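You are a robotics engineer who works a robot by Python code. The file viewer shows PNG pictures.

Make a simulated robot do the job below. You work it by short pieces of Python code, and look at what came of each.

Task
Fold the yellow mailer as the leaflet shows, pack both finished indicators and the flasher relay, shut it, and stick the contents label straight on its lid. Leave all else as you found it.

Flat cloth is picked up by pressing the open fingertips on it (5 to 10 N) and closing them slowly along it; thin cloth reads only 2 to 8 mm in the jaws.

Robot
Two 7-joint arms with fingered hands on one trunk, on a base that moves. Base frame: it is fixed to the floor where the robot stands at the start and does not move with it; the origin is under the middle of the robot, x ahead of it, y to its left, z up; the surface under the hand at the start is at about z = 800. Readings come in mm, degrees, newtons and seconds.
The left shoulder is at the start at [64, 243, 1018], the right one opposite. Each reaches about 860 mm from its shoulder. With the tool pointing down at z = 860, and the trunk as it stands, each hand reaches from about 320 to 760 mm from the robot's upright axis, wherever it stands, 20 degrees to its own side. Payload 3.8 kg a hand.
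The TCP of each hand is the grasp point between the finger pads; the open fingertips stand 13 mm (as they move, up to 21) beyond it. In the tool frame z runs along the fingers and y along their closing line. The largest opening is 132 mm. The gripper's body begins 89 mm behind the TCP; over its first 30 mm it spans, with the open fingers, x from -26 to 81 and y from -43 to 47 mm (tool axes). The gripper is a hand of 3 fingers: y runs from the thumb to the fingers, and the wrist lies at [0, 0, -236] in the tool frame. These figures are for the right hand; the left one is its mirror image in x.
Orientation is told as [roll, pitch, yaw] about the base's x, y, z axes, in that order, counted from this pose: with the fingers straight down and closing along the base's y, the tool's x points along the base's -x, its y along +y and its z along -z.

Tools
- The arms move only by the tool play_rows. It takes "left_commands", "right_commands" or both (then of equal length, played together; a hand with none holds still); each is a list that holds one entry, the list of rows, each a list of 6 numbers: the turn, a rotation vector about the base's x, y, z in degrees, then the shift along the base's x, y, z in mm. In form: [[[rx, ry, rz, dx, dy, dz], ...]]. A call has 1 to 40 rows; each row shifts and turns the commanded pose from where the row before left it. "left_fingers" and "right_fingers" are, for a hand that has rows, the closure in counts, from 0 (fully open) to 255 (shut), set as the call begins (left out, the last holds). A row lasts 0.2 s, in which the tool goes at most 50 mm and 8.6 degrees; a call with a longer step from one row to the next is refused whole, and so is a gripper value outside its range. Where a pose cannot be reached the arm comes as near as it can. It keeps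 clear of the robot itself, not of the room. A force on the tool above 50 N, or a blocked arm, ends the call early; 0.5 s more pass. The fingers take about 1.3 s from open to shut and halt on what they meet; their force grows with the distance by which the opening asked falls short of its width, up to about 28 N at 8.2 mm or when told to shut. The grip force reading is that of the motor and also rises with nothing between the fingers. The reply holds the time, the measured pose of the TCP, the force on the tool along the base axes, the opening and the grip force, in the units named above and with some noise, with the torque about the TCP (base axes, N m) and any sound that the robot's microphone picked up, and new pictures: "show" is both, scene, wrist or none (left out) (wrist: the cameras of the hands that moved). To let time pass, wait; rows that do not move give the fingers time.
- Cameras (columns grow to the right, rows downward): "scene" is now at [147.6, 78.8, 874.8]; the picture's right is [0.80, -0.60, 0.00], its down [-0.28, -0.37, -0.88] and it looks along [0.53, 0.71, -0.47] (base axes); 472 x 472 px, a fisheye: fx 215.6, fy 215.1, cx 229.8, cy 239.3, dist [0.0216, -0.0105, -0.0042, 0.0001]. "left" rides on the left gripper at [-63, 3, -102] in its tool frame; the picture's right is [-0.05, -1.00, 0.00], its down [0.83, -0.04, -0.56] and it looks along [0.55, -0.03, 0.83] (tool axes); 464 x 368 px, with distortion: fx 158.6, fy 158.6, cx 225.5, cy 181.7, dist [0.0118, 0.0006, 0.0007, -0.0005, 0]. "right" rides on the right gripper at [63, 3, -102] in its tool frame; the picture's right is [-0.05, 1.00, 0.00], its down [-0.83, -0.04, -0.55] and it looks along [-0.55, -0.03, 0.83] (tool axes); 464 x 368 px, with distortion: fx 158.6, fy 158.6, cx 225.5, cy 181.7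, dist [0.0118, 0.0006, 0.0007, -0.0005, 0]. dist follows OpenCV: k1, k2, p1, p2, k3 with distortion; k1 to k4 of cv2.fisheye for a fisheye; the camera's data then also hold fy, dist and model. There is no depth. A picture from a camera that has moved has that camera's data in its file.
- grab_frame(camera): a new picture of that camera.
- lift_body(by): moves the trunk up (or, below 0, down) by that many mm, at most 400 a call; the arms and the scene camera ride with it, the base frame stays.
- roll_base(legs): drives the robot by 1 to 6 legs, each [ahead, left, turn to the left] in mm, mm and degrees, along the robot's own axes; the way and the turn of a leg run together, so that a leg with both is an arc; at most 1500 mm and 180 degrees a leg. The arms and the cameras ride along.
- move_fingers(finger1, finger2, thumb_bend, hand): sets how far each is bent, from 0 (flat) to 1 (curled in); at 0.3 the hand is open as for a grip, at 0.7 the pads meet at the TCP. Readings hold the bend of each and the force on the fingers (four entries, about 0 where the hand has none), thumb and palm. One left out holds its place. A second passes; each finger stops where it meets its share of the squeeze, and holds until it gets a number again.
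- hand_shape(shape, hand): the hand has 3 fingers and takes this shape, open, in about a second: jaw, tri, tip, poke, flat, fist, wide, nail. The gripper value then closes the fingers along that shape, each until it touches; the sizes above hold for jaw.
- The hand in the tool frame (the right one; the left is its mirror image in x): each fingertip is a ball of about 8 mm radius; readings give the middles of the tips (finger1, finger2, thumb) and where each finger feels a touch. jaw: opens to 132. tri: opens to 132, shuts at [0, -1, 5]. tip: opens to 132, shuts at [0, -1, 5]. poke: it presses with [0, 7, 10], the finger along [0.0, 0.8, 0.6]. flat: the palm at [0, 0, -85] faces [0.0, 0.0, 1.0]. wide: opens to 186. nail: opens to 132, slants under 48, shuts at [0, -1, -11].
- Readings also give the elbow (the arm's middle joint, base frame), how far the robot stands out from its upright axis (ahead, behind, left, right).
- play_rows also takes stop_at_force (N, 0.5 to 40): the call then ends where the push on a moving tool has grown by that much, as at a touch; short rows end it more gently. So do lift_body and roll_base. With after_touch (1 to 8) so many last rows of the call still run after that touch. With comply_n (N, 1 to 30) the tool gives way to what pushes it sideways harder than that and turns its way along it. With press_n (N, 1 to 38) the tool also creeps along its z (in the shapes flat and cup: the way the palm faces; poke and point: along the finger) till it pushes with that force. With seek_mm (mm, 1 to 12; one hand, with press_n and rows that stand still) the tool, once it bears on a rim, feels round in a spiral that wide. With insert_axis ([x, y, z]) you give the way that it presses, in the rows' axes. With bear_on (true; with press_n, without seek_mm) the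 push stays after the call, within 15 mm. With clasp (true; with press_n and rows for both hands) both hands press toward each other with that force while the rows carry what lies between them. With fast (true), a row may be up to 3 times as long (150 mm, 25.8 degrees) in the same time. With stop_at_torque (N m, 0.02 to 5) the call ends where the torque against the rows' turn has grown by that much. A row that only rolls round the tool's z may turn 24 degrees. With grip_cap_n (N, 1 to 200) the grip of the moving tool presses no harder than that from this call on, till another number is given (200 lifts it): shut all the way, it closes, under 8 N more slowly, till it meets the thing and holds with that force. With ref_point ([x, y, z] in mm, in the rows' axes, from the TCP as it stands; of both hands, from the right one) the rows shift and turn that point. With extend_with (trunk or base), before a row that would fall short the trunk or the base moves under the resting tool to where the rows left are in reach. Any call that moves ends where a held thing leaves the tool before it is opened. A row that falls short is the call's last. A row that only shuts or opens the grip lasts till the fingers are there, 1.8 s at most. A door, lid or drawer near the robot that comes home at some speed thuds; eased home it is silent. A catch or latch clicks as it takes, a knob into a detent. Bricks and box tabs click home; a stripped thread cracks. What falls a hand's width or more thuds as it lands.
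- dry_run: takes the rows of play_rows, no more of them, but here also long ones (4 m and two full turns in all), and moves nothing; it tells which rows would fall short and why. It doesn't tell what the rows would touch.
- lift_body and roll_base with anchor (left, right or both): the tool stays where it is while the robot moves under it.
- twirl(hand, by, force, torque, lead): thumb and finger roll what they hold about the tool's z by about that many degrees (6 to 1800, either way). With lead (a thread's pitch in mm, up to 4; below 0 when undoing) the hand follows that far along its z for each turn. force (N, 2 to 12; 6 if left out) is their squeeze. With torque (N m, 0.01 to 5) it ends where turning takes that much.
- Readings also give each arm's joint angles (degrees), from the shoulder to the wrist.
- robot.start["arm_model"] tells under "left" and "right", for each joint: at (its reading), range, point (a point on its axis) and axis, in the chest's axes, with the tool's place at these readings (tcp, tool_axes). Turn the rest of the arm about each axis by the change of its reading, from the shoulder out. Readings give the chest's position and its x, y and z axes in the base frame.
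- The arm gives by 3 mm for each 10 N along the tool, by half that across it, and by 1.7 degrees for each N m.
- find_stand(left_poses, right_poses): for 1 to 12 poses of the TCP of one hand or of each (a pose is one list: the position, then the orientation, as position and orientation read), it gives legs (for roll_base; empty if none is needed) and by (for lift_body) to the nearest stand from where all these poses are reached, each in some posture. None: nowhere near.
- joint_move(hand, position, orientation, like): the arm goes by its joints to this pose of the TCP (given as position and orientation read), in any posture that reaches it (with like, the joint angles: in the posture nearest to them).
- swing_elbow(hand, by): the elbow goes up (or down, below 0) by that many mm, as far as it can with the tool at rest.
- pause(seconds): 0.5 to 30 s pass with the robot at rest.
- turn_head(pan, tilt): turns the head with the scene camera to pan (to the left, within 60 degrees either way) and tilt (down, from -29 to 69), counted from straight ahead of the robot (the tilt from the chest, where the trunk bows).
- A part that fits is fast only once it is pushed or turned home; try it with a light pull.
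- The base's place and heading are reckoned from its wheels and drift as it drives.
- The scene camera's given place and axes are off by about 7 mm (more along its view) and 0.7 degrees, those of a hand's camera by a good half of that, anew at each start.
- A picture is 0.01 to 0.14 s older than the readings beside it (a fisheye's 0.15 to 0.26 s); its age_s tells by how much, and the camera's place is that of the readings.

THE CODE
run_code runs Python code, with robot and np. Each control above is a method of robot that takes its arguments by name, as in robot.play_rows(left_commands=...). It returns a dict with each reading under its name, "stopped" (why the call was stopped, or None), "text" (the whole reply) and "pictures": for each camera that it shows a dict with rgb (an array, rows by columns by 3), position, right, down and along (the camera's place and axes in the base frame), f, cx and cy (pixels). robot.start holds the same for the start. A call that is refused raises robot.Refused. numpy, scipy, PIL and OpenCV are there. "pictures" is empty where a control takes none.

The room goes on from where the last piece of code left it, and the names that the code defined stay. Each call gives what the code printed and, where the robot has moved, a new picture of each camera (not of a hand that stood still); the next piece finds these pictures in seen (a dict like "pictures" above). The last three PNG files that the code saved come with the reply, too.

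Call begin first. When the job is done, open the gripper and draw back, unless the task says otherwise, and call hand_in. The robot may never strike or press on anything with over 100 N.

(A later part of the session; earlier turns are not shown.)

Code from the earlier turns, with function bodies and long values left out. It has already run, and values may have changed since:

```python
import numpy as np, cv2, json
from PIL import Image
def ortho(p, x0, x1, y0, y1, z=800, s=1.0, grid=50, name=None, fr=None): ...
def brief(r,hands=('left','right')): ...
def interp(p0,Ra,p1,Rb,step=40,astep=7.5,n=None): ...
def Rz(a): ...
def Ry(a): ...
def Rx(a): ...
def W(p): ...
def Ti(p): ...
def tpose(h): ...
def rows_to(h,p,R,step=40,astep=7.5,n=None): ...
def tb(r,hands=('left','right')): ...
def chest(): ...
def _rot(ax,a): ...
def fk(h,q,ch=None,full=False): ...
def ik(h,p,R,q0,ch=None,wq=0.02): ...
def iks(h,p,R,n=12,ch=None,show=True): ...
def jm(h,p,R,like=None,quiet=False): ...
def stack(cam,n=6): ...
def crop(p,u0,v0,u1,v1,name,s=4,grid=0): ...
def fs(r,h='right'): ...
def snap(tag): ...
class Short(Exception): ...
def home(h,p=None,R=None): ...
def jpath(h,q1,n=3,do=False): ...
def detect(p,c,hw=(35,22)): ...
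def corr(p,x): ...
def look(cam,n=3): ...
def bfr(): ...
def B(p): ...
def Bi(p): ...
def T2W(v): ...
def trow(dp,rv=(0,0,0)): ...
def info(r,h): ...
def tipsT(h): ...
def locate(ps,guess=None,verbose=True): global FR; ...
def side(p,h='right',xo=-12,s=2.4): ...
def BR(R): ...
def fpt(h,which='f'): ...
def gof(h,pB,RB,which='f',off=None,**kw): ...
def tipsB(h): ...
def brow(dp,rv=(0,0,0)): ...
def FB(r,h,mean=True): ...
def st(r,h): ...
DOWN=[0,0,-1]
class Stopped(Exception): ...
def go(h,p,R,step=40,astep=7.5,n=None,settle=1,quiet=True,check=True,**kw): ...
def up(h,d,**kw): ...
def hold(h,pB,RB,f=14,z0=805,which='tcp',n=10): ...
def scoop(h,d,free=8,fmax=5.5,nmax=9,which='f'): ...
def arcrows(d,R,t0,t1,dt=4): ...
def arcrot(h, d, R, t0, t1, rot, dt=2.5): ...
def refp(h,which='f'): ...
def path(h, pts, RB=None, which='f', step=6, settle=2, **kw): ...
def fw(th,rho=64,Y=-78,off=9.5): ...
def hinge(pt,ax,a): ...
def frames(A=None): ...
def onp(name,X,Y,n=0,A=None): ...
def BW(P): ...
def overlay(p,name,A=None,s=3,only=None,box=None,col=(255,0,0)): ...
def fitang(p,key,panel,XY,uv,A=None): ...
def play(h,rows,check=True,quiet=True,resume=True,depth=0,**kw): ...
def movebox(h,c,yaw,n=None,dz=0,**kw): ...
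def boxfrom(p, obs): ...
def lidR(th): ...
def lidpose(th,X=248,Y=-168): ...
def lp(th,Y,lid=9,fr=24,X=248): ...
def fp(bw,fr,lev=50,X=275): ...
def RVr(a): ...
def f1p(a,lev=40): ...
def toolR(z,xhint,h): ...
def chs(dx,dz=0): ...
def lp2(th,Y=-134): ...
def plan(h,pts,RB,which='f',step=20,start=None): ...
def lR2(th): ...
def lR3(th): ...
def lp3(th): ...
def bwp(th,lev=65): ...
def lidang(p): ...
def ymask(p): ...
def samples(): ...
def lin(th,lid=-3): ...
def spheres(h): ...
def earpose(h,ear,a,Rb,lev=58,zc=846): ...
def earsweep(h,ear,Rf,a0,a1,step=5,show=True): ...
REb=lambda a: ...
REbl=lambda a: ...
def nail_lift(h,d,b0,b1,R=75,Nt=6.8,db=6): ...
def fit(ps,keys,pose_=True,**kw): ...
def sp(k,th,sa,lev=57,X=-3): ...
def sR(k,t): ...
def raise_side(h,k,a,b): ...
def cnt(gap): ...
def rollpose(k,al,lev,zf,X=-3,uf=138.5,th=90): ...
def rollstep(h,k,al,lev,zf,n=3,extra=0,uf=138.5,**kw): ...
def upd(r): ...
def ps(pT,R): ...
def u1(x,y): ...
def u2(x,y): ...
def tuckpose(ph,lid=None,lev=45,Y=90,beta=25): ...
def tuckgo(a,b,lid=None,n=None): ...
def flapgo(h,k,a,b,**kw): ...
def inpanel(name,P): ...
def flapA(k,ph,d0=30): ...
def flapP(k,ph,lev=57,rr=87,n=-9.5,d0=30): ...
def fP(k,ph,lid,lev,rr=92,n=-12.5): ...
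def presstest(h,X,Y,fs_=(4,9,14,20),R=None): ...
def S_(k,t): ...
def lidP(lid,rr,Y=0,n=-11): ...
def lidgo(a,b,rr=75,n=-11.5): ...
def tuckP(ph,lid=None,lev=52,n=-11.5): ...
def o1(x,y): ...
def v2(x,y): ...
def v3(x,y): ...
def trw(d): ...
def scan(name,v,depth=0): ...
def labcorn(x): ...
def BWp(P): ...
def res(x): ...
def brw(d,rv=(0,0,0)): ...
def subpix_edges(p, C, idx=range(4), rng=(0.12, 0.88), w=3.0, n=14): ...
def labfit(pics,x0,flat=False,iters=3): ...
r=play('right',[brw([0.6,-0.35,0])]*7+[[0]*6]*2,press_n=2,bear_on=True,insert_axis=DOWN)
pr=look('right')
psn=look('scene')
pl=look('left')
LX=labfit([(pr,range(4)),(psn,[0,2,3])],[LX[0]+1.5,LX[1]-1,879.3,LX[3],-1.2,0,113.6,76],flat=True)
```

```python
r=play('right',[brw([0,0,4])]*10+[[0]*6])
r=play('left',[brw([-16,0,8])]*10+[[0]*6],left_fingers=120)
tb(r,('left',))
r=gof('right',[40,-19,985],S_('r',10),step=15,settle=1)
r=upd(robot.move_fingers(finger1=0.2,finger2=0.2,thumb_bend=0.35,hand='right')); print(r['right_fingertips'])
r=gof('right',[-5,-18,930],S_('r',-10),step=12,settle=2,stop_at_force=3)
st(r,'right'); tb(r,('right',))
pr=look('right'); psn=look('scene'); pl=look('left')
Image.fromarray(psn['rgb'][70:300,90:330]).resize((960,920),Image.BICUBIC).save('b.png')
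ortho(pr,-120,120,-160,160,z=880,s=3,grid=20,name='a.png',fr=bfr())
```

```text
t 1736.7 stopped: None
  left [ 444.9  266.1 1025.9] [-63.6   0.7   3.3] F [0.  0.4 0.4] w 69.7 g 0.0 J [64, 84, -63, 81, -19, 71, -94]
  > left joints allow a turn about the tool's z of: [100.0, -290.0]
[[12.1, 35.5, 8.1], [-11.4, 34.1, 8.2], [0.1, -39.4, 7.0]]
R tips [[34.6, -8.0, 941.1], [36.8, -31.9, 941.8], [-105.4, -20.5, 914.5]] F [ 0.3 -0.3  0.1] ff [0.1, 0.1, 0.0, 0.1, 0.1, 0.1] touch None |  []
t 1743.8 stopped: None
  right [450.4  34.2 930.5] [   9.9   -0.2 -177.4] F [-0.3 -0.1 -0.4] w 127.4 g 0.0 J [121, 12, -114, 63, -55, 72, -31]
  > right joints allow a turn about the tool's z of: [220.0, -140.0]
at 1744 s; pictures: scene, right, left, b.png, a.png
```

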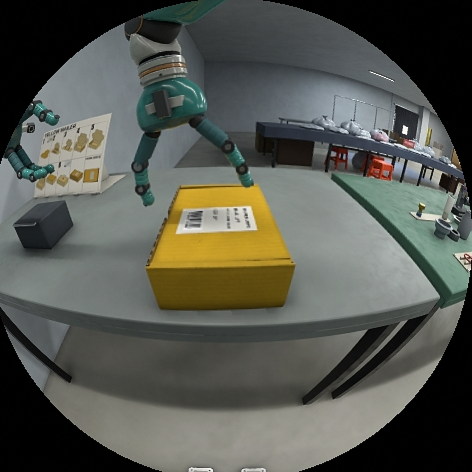

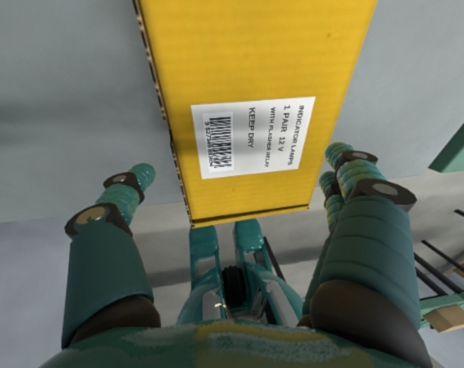

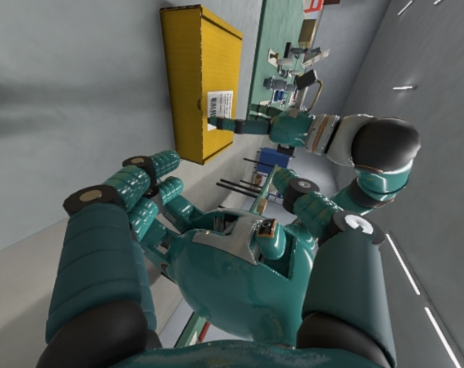

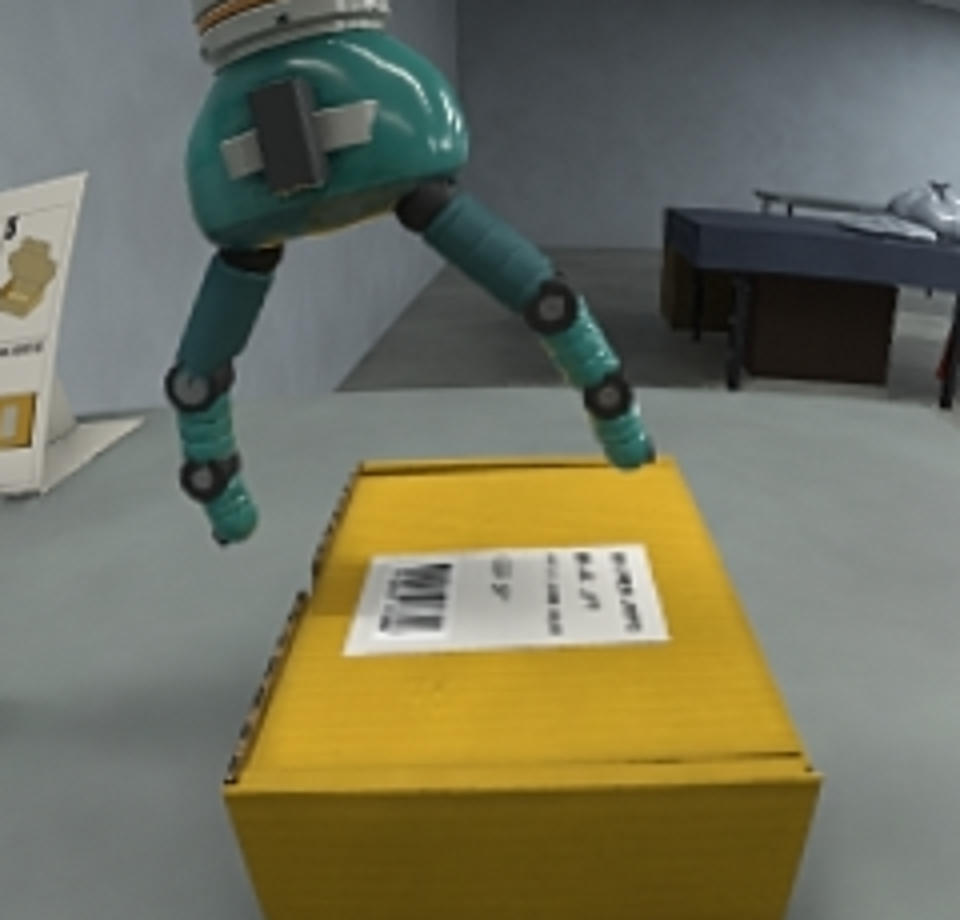

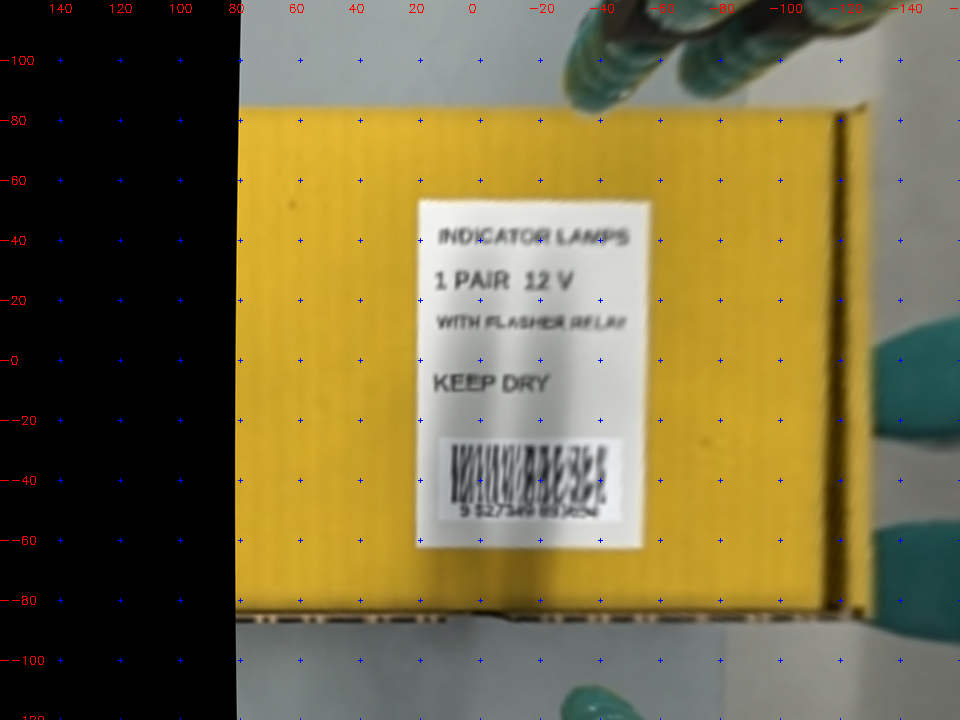

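```python
pr0=pr
r=gof('right',[-5,-18,935],S_('r',-10),step=12,settle=1)
r=gof('right',[-5,-18,897],S_('r',-10),step=6,settle=2,stop_at_force=2); st(r,'right')
r=play('right',[brw([0,0,-1])]*14,stop_at_force=1.2); st(r,'right')
r=play('right',[[0]*6]*4,press_n=1.5,bear_on=True,insert_axis=DOWN); st(r,'right')
pr=look('right'); psn=look('scene')
ortho(pr,-120,120,-160,160,z=880,s=3,grid=20,name='a.png',fr=bfr())
LX=labfit([(pr,range(4)),(psn,[0,2,3])],[-4.5,-17.5,879.3,-0.5,-1.2,0,113.6,76],flat=True)
r=play('right',[brw([0.55,-0.25,0])]*7+[[0]*6]*2,press_n=1.5,bear_on=True,insert_axis=DOWN); st(r,'right')
pr=look('right'); psn=look('scene')
ortho(pr,-120,120,-160,160,z=880,s=3,grid=20,name='b.png',fr=bfr())
LX=labfit([(pr,range(4)),(psn,[0,2,3])],[-2.5,-18.5,879.3,-0.5,-1.2,0,113.6,76],flat=True)
```

```text
R tips [[-4.0, -5.3, 897.1], [-4.1, -31.1, 896.4], [-149.1, -18.6, 868.5]] F [ 0.2  0.2 -0. ] ff [0.0, 0.0, 0.1, 0.0, 0.1, 0.1] touch None |  []
R tips [[-4.0, -4.8, 884.9], [-4.7, -29.7, 884.6], [-149.7, -17.4, 856.3]] F [-1.3  0.1  1.2] ff [0.4, 0.8, 0.0, 0.0, 0.1, 0.0] touch [[10.3, 84.2, 7.3], [-11.5, 82.9, 8.5], None] | stopped in row 14 (right hand): the forc []
  (thing left tool in row 3 of 4 )
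R tips [[-2.4, -5.4, 886.1], [-2.8, -29.1, 887.0], [-149.7, -17.1, 856.3]] F [-0.6  0.2  1.1] ff [0.0, 0.0, 0.0, 0.0, 0.1, 0.0] touch None | stopped in row 3 (right hand): the held  []
n 88 rms 0.2 pose [-4.2, -18.6, 879.2, -0.2, -1.6, 0.0, 115.5, 76.6]
[[-61.8  19.9 877.7]
 [ 53.6  19.5 880.8]
 [ 53.3 -57.1 880.8]
 [-62.1 -56.7 877.7]]
R tips [[0.2, -7.8, 886.2], [0.9, -31.9, 885.6], [-146.2, -19.3, 855.5]] F [0.  0.1 2.5] ff [1.5, 0.7, 0.0, 0.0, 0.1, 0.0] touch [[11.6, 84.3, 6.4], [-12.8, 84.6, 7.1], None] |  []
n 87 rms 0.16 pose [-2.3, -18.1, 879.3, -0.2, -1.2, -0.0, 117.6, 77.5]
[[-60.9  21.  878. ]
 [ 56.6  20.5 880.5]
 [ 56.3 -57.1 880.5]
 [-61.3 -56.6 878. ]]
at 1754 s; pictures: scene, right, a.png, b.png
```

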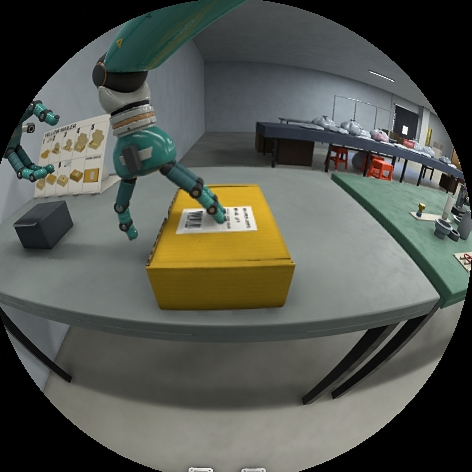

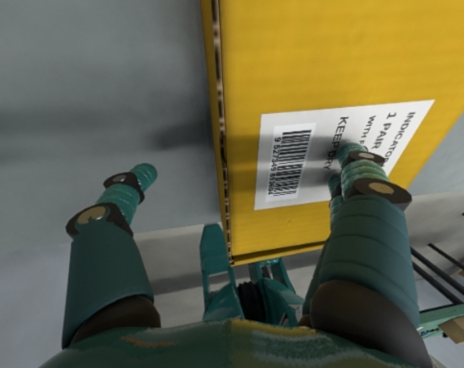

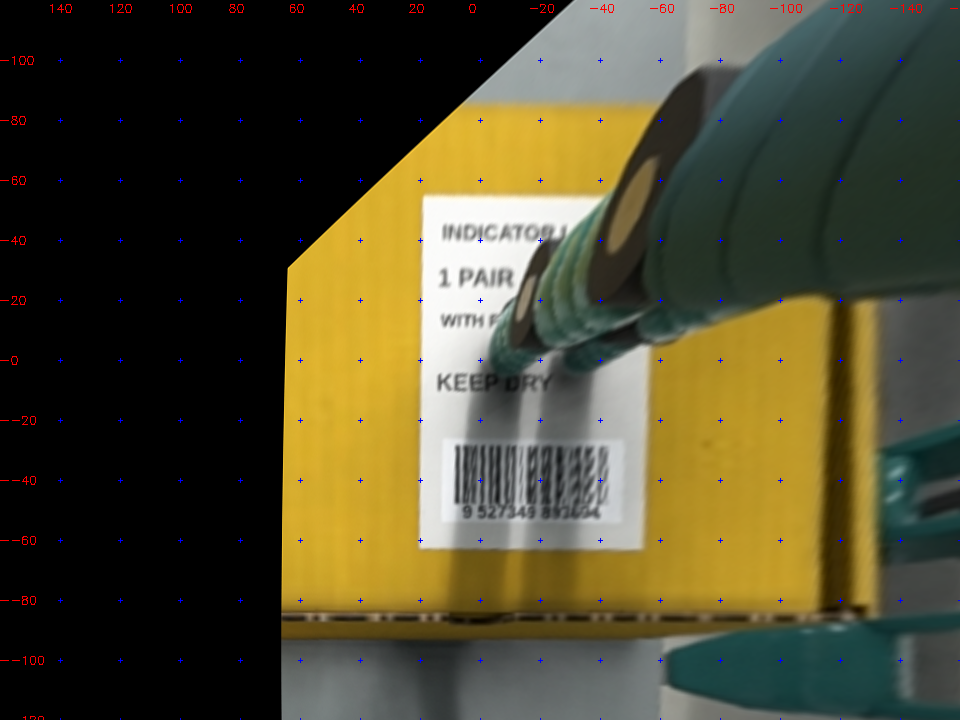

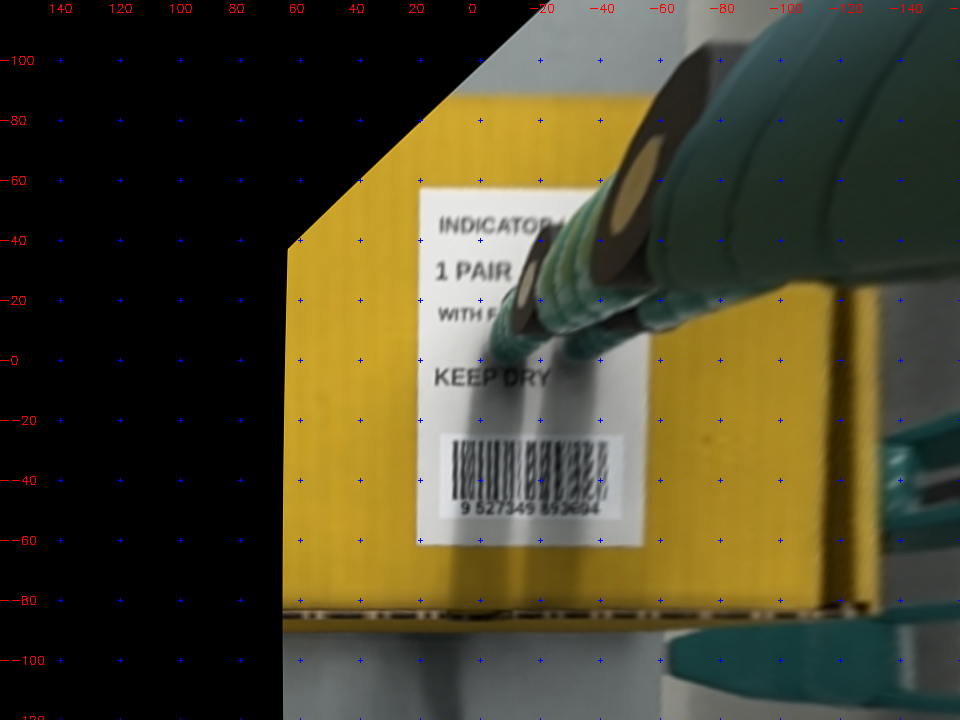

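```python
for f in (4,7,10):
    r=play('right',[[0]*6]*6,press_n=f,insert_axis=DOWN); st(r,'right')
    if tipsB('right')[:2,2].mean()<880: break
psn=look('scene'); pl=look('left')
Image.fromarray(psn['rgb'][130:330,110:320]).resize((1050,1000),Image.BICUBIC).save('b.png')
r=play('right',[brw([0,0,3])]*8+[[0]*6]*2); st(r,'right')
psn=look('scene')
Image.fromarray(psn['rgb'][130:330,110:320]).resize((1050,1000),Image.BICUBIC).save('c.png')
```

```text
R tips [[0.8, -6.7, 887.1], [1.3, -31.6, 886.1], [-145.7, -19.4, 855.0]] F [-0.3  0.5  2.6] ff [1.0, 3.1, 0.0, 0.1, 0.0, 0.1] touch [[10.5, 85.3, 5.7], [-11.9, 84.9, 5.7], None] |  []
R tips [[1.0, -7.9, 886.0], [1.4, -32.8, 884.9], [-145.4, -20.4, 853.1]] F [-0.7  0.5  5.6] ff [1.8, 4.8, 0.1, 0.0, 0.1, 0.0] touch [[11.1, 85.6, 5.5], [-12.2, 84.3, 4.6], None] |  []
R tips [[1.2, -6.9, 885.1], [2.2, -31.5, 884.7], [-145.5, -18.7, 850.8]] F [-2.2  0.6  8.2] ff [2.9, 6.1, 0.0, 0.0, 0.0, 0.0] touch [[10.7, 85.7, 4.6], [-11.8, 88.2, 5.7], None] |  []
  (thing left tool in row 5 of 10 )
R tips [[-3.6, -6.9, 905.7], [-2.9, -30.7, 903.9], [-148.8, -18.0, 872.1]] F [ 0.3 -0.2  0.1] ff [0.1, 0.0, 0.0, 0.1, 0.0, 0.0] touch None |  []
at 1761 s; pictures: scene, right, b.png, c.png
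```

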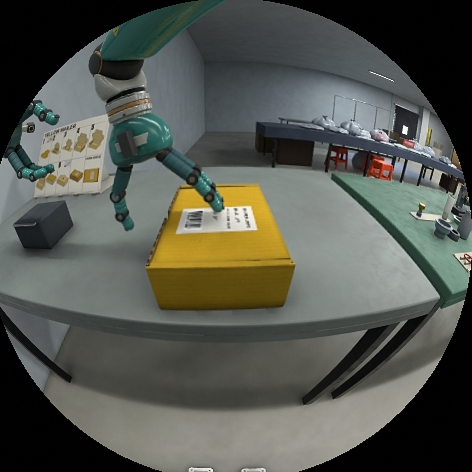

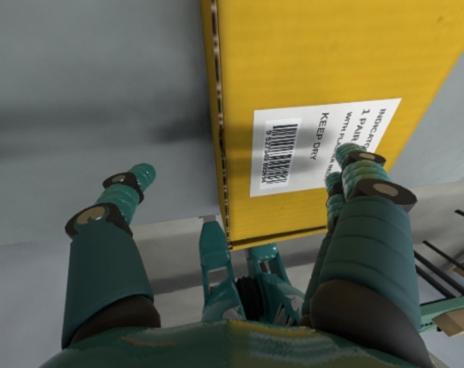

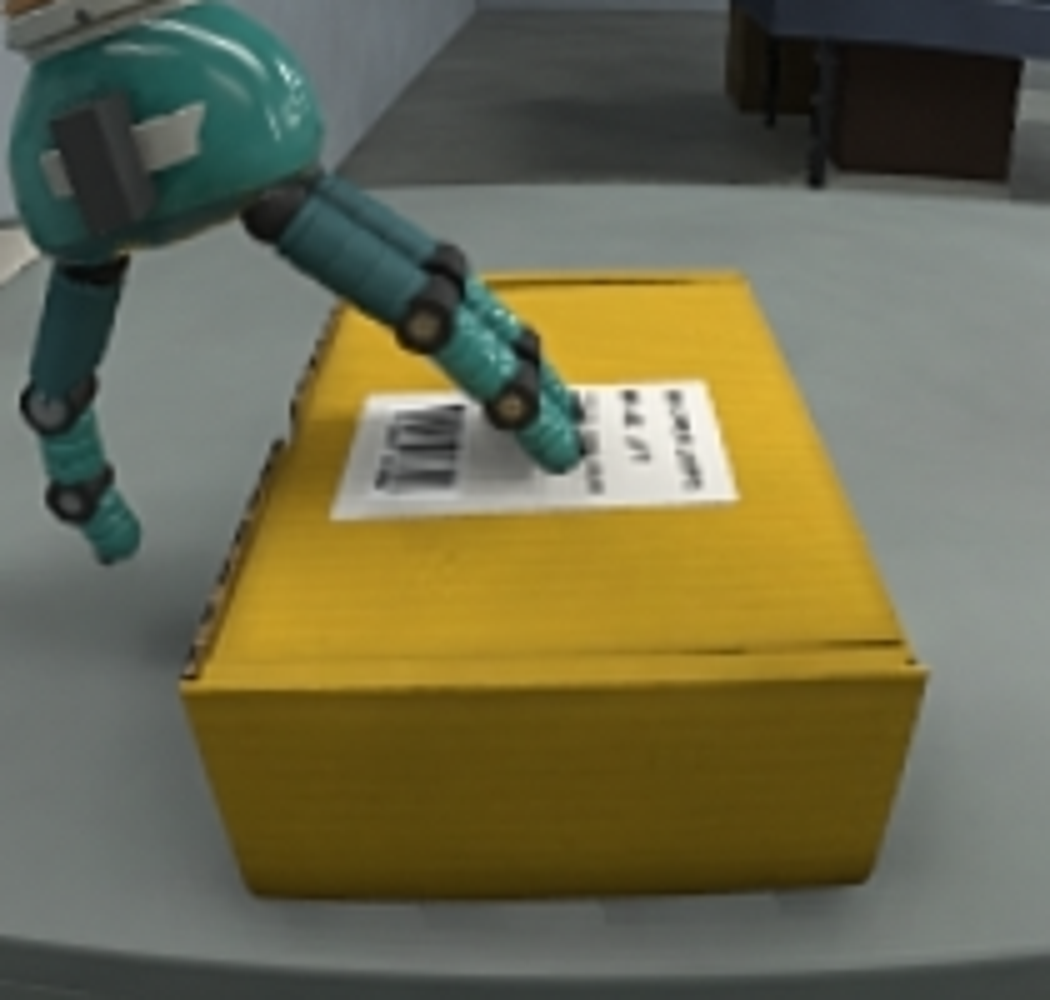

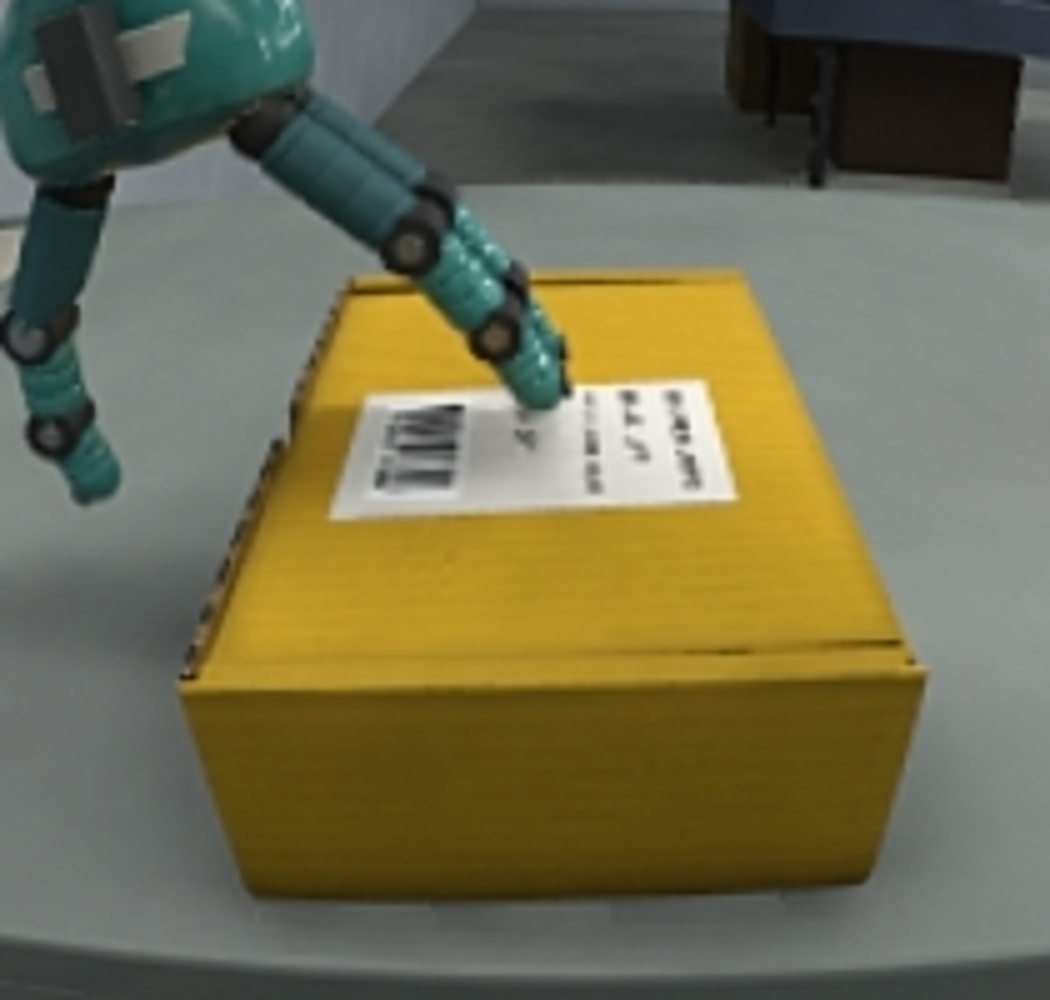

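```python
r=play('left',[brw([-10,-4,2])]*6+[[0]*6]); tb(r,('left',))
r=upd(robot.move_fingers(thumb_bend=0.22,hand='right')); r=play('right',[[0]*6]*3)
def dab(X,Y,f=9):
    r=gof('right',[X,Y,903],S_('r',-8),step=12,settle=1)
    r=play('right',[brw([0,0,-2])]*11,stop_at_force=2.5)
    r=play('right',[[0]*6]*8,press_n=f,insert_axis=DOWN); st(r,'right')
    r=play('right',[brw([0,0,4])]*6)
    return r
for X,Y in [(-27,-2),(-52,-2),(-52,-33),(-27,-33)]:
    dab(X,Y)
psn=look('scene')
Image.fromarray(psn['rgb'][100:330,60:320]).resize((1040,920),Image.BICUBIC).save('c.png')
```

```text
t 1762.4 stopped: None
  left [ 417.3  327.1 1039. ] [-63.8   0.7   3.3] F [-0.6  0.8  0.3] w 69.7 g 0.0 J [60, 90, -61, 78, -16, 79, -98]
  > left joints allow a turn about the tool's z of: [80.0, -280.0]
R tips [[-24.5, 8.3, 884.3], [-23.2, -16.1, 884.1], [-189.5, -4.7, 857.8]] F [-2.3  0.8  6.2] ff [2.9, 5.3, 0.0, 0.1, 0.1, 0.0] touch [[10.9, 85.1, 6.0], [-11.5, 85.0, 6.2], None] |  []
  (thing left tool in row 4 of 6 )
Traceback (most recent call last):
  File "code230", line 4, in dab
    r=gof('right',[X,Y,903],S_('r',-8),step=12,settle=1)
  File "code40", line 8, in gof
    return go(h,B(pB)-R@o,R,**kw)
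  File "code44", line 23, in go
    return play(h,rows_to(h,p,R,step,astep,n)+[[0]*6]*settle,check,quiet,**kw)
  File "code53", line 6, in play
    if 'fall short' in d['text']: raise Short(d['text'])
                                  ^^^^^^^^^^^^^^^^^^^^^^
Short: right hand would fall short: row 3 (row 3: the arm is stretched; short by 7.0 mm and 0.0 degrees; the last pose is in reach with the trunk moved by -50.0 mm; with extend_with the robot looks for a place from which the rows are in reach)
right fingertips at the last pose, as now bent (base frame): [[440.0, 199.0, 903.0], [417.0, 190.0, 902.0], [368.0, 347.0, 880.0]]
at 1772 s; pictures: scene, right, left
```

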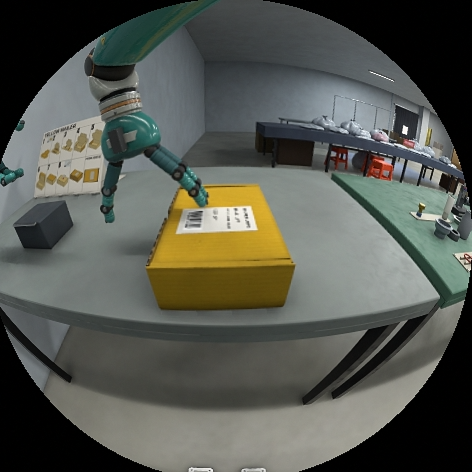

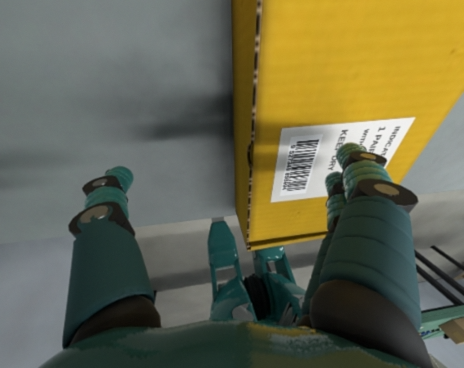

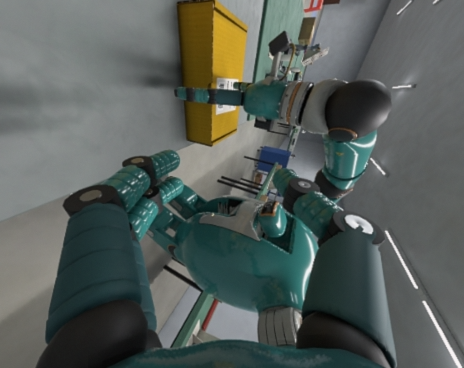

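```python
def dab(X,Y,f=10,t=5):
    r=gof('right',[X,Y,903],S_('r',t),step=12,settle=1)
    r=play('right',[brw([0,0,-2])]*11,stop_at_force=2.5)
    r=play('right',[[0]*6]*8,press_n=f,insert_axis=DOWN); st(r,'right')
    r=play('right',[brw([0,0,4])]*6)
    return r
r=gof('right',[-25,-10,915],S_('r',5),step=12,settle=1)
for X,Y in [(-52,-2),(-52,-33),(-27,-33),(-4,-33),(-4,-2),(20,-2),(43,-2),(43,-33),(20,-33)]:
    dab(X,Y)
psn=look('scene')
Image.fromarray(psn['rgb'][100:330,60:320]).resize((1040,920),Image.BICUBIC).save('c.png')
```

```text
R tips [[-51.5, 8.6, 884.1], [-52.9, -14.3, 882.8], [-218.3, -2.0, 895.2]] F [-2.   0.7  7.4] ff [2.8, 6.4, 0.0, 0.0, 0.1, 0.0] touch [[12.4, 84.8, 6.3], [-12.0, 85.2, 6.5], None] |  []
  (thing left tool in row 4 of 6 )
R tips [[-50.3, -22.2, 882.7], [-50.4, -44.8, 882.0], [-216.9, -34.5, 893.6]] F [-2.3  0.5  7.5] ff [3.3, 6.6, 0.0, 0.1, 0.0, 0.0] touch [[12.4, 85.0, 6.0], [-12.0, 85.4, 6.1], None] |  []
  (thing left tool in row 4 of 6 )
R tips [[-27.5, -20.9, 883.8], [-27.6, -45.1, 884.5], [-193.4, -33.8, 895.0]] F [-1.9  0.   7.6] ff [3.0, 6.0, 0.0, 0.1, 0.0, 0.1] touch [[11.0, 84.9, 5.3], [-11.8, 85.1, 5.9], None] |  []
  (thing left tool in row 4 of 6 )
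R tips [[-2.9, -22.1, 885.0], [-4.0, -45.8, 883.6], [-168.7, -34.3, 895.8]] F [-1.8 -0.   8. ] ff [2.8, 6.3, 0.0, 0.0, 0.1, 0.0] touch [[12.2, 84.8, 5.6], [-12.5, 84.3, 6.1], None] |  []
  (thing left tool in row 4 of 6 )
R tips [[-3.5, 9.6, 884.9], [-3.4, -14.7, 885.1], [-168.7, -3.1, 896.1]] F [-1.7  0.3  7.7] ff [2.6, 7.4, 0.0, 0.1, 0.0, 0.0] touch [[12.6, 85.6, 6.0], [-12.4, 84.9, 5.9], None] |  []
  (thing left tool in row 4 of 6 )
R tips [[20.5, 10.4, 886.2], [20.7, -14.0, 886.0], [-143.5, -2.0, 897.5]] F [-2.4  0.3  7.9] ff [2.4, 7.5, 0.0, 0.0, 0.1, 0.0] touch [[12.1, 85.3, 5.3], [-11.6, 85.0, 5.7], None] |  []
  (thing left tool in row 4 of 6 )
R tips [[42.0, 10.4, 885.4], [42.4, -14.0, 884.1], [-122.1, -0.7, 895.6]] F [-2.4  0.   7.7] ff [2.3, 6.9, 0.0, 0.0, 0.0, 0.0] touch [[12.6, 84.8, 6.1], [-11.7, 84.5, 6.4], None] |  []
  (thing left tool in row 4 of 6 )
R tips [[42.3, -22.5, 887.2], [43.3, -46.7, 885.7], [-121.9, -33.3, 897.9]] F [-1.9 -0.1  7.3] ff [2.1, 7.5, 0.0, 0.0, 0.1, 0.0] touch [[11.2, 85.2, 5.3], [-12.8, 85.7, 5.5], None] |  []
  (thing left tool in row 4 of 6 )
R tips [[22.1, -18.8, 885.0], [19.6, -44.3, 884.6], [-144.1, -31.5, 895.4]] F [-1.9  0.1  7.8] ff [2.0, 8.1, 0.1, 0.1, 0.0, 0.1] touch [[11.9, 84.5, 6.0], [-10.8, 86.4, 5.7], None] |  []
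  (thing left tool in row 4 of 6 )
at 1842 s; pictures: scene, right, left, c.png
```

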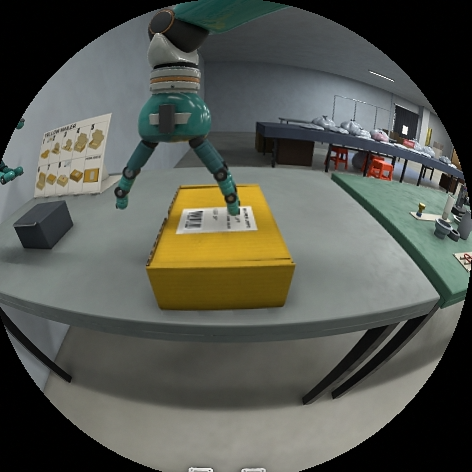

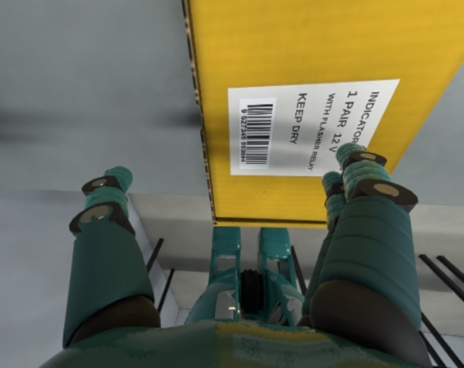

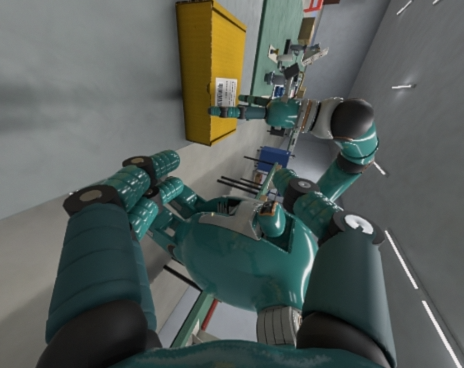

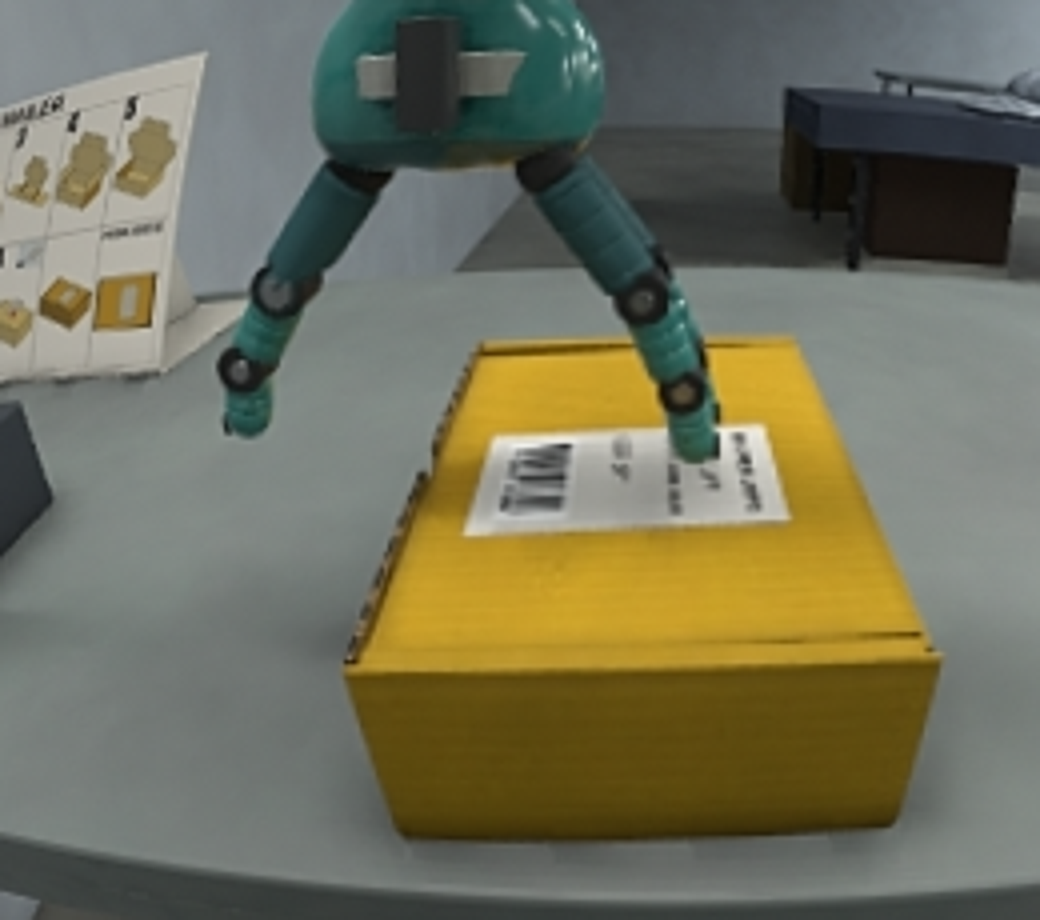

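```python
for X,Y in [(43,22),(-4,22),(-50,22)]:
    dab(X,Y,f=12)
def topview(name):
    r=gof('right',[0,-52,1000],S_('r',0)@Ry(25),which='tcp',step=25,settle=3)
    p=look('right',5); ortho(p,-120,120,-160,160,z=880,s=3,grid=20,name=name,fr=bfr()); return p
r=gof('right',[0,-18,903],S_('r',0),step=12,settle=1)
r=play('right',[brw([0,0,-2])]*11,stop_at_force=2)
r=play('right',[[0]*6]*4,press_n=3,insert_axis=DOWN); st(r,'right')
r=play('right',[brw([0.8,0,0])]*8+[[0]*6],press_n=3,insert_axis=DOWN); st(r,'right')
r=play('right',[brw([0,0,5])]*8)
r=play('right',[brw([4,0,8])]*8,right_fingers=0)
pr=topview('a.png'); psn=look('scene')
```

```text
R tips [[43.5, 33.8, 886.0], [41.8, 9.6, 885.8], [-123.1, 21.9, 895.9]] F [-2.2  0.2  9.2] ff [2.2, 9.7, 0.0, 0.0, 0.1, 0.0] touch [[11.1, 85.1, 6.0], [-11.1, 86.5, 5.9], None] |  []
R tips [[-2.6, 34.7, 884.0], [-3.4, 10.9, 884.2], [-168.6, 21.6, 893.7]] F [-2.5  1.   9.2] ff [3.8, 7.8, 0.0, 0.1, 0.0, 0.1] touch [[11.9, 85.7, 6.8], [-11.5, 87.3, 4.7], None] |  []
R tips [[-48.4, 32.5, 882.5], [-49.5, 9.2, 882.5], [-215.7, 20.8, 892.5]] F [-3.1  1.4  9.4] ff [3.3, 7.9, 0.0, 0.1, 0.0, 0.0] touch [[10.6, 86.7, 5.4], [-12.2, 88.2, 5.2], None] |  []
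R tips [[3.1, -9.5, 885.2], [3.4, -32.3, 886.0], [-164.1, -20.9, 884.5]] F [-0.6  0.1  2.2] ff [1.0, 1.7, 0.1, 0.0, 0.0, 0.1] touch [[11.3, 85.9, 6.4], [-12.0, 85.9, 6.2], None] |  []
R tips [[6.2, -7.0, 884.8], [6.5, -31.9, 886.0], [-159.9, -19.6, 884.5]] F [-0.8  0.6  2.5] ff [0.8, 1.9, 0.1, 0.0, 0.1, 0.1] touch [[10.8, 84.6, 6.6], [-12.9, 85.7, 7.0], None] |  []
  (thing left tool in row 3 of 8 )
at 1877 s; pictures: scene, right, a.png
```

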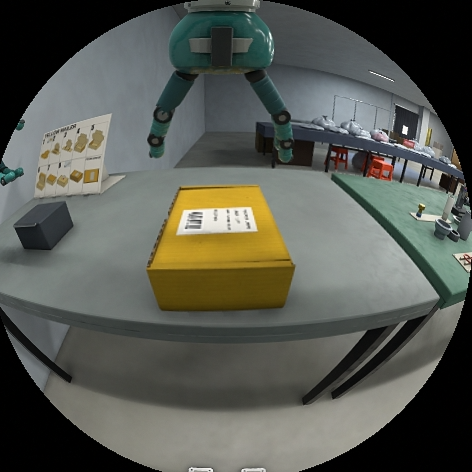

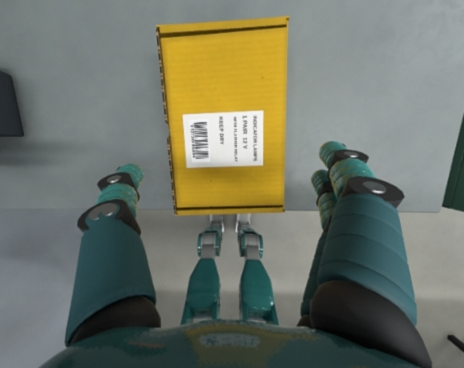

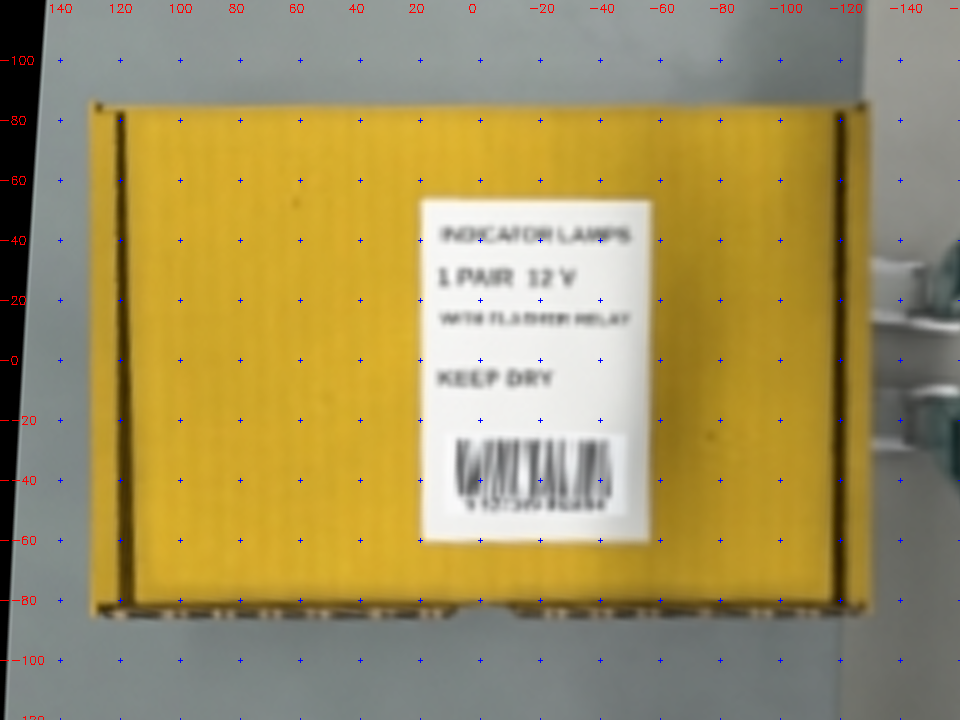

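```python
r=gof('right',[230,-60,1040],S_('r',0),which='tcp',step=25,settle=1)
r=go('left',B([-215,-40,900]),BR(S_('l',70))@Ry(-15),step=20,settle=2,left_fingers=0,stop_at_force=5)
tb(r,('left',)); print(tipsB('left'))
pl=look('left',4); psn=look('scene',4)
Image.fromarray(np.rot90(pl['rgb'])).resize((1104,1392),Image.BICUBIC).save('a.png')
Image.fromarray(psn['rgb'][160:330,120:320]).resize((1200,1020),Image.BICUBIC).save('b.png')
```

```text
t 1887.8 stopped: None
  left [423.3 207.2 901.2] [-70.4  -4.8  16.7] F [-0.5  0.2  0.4] w 131.4 g 0.1 J [42, 80, -60, 97, -9, 39, -115]
  > left joints allow a turn about the tool's z of: [90.0, -330.0]
[[-240.2  -26.1  830.3]
 [-234.6  -50.   829.2]
 [-187.9  -38.   970.1]]
at 1888 s; pictures: scene, right, left, a.png, b.png
```

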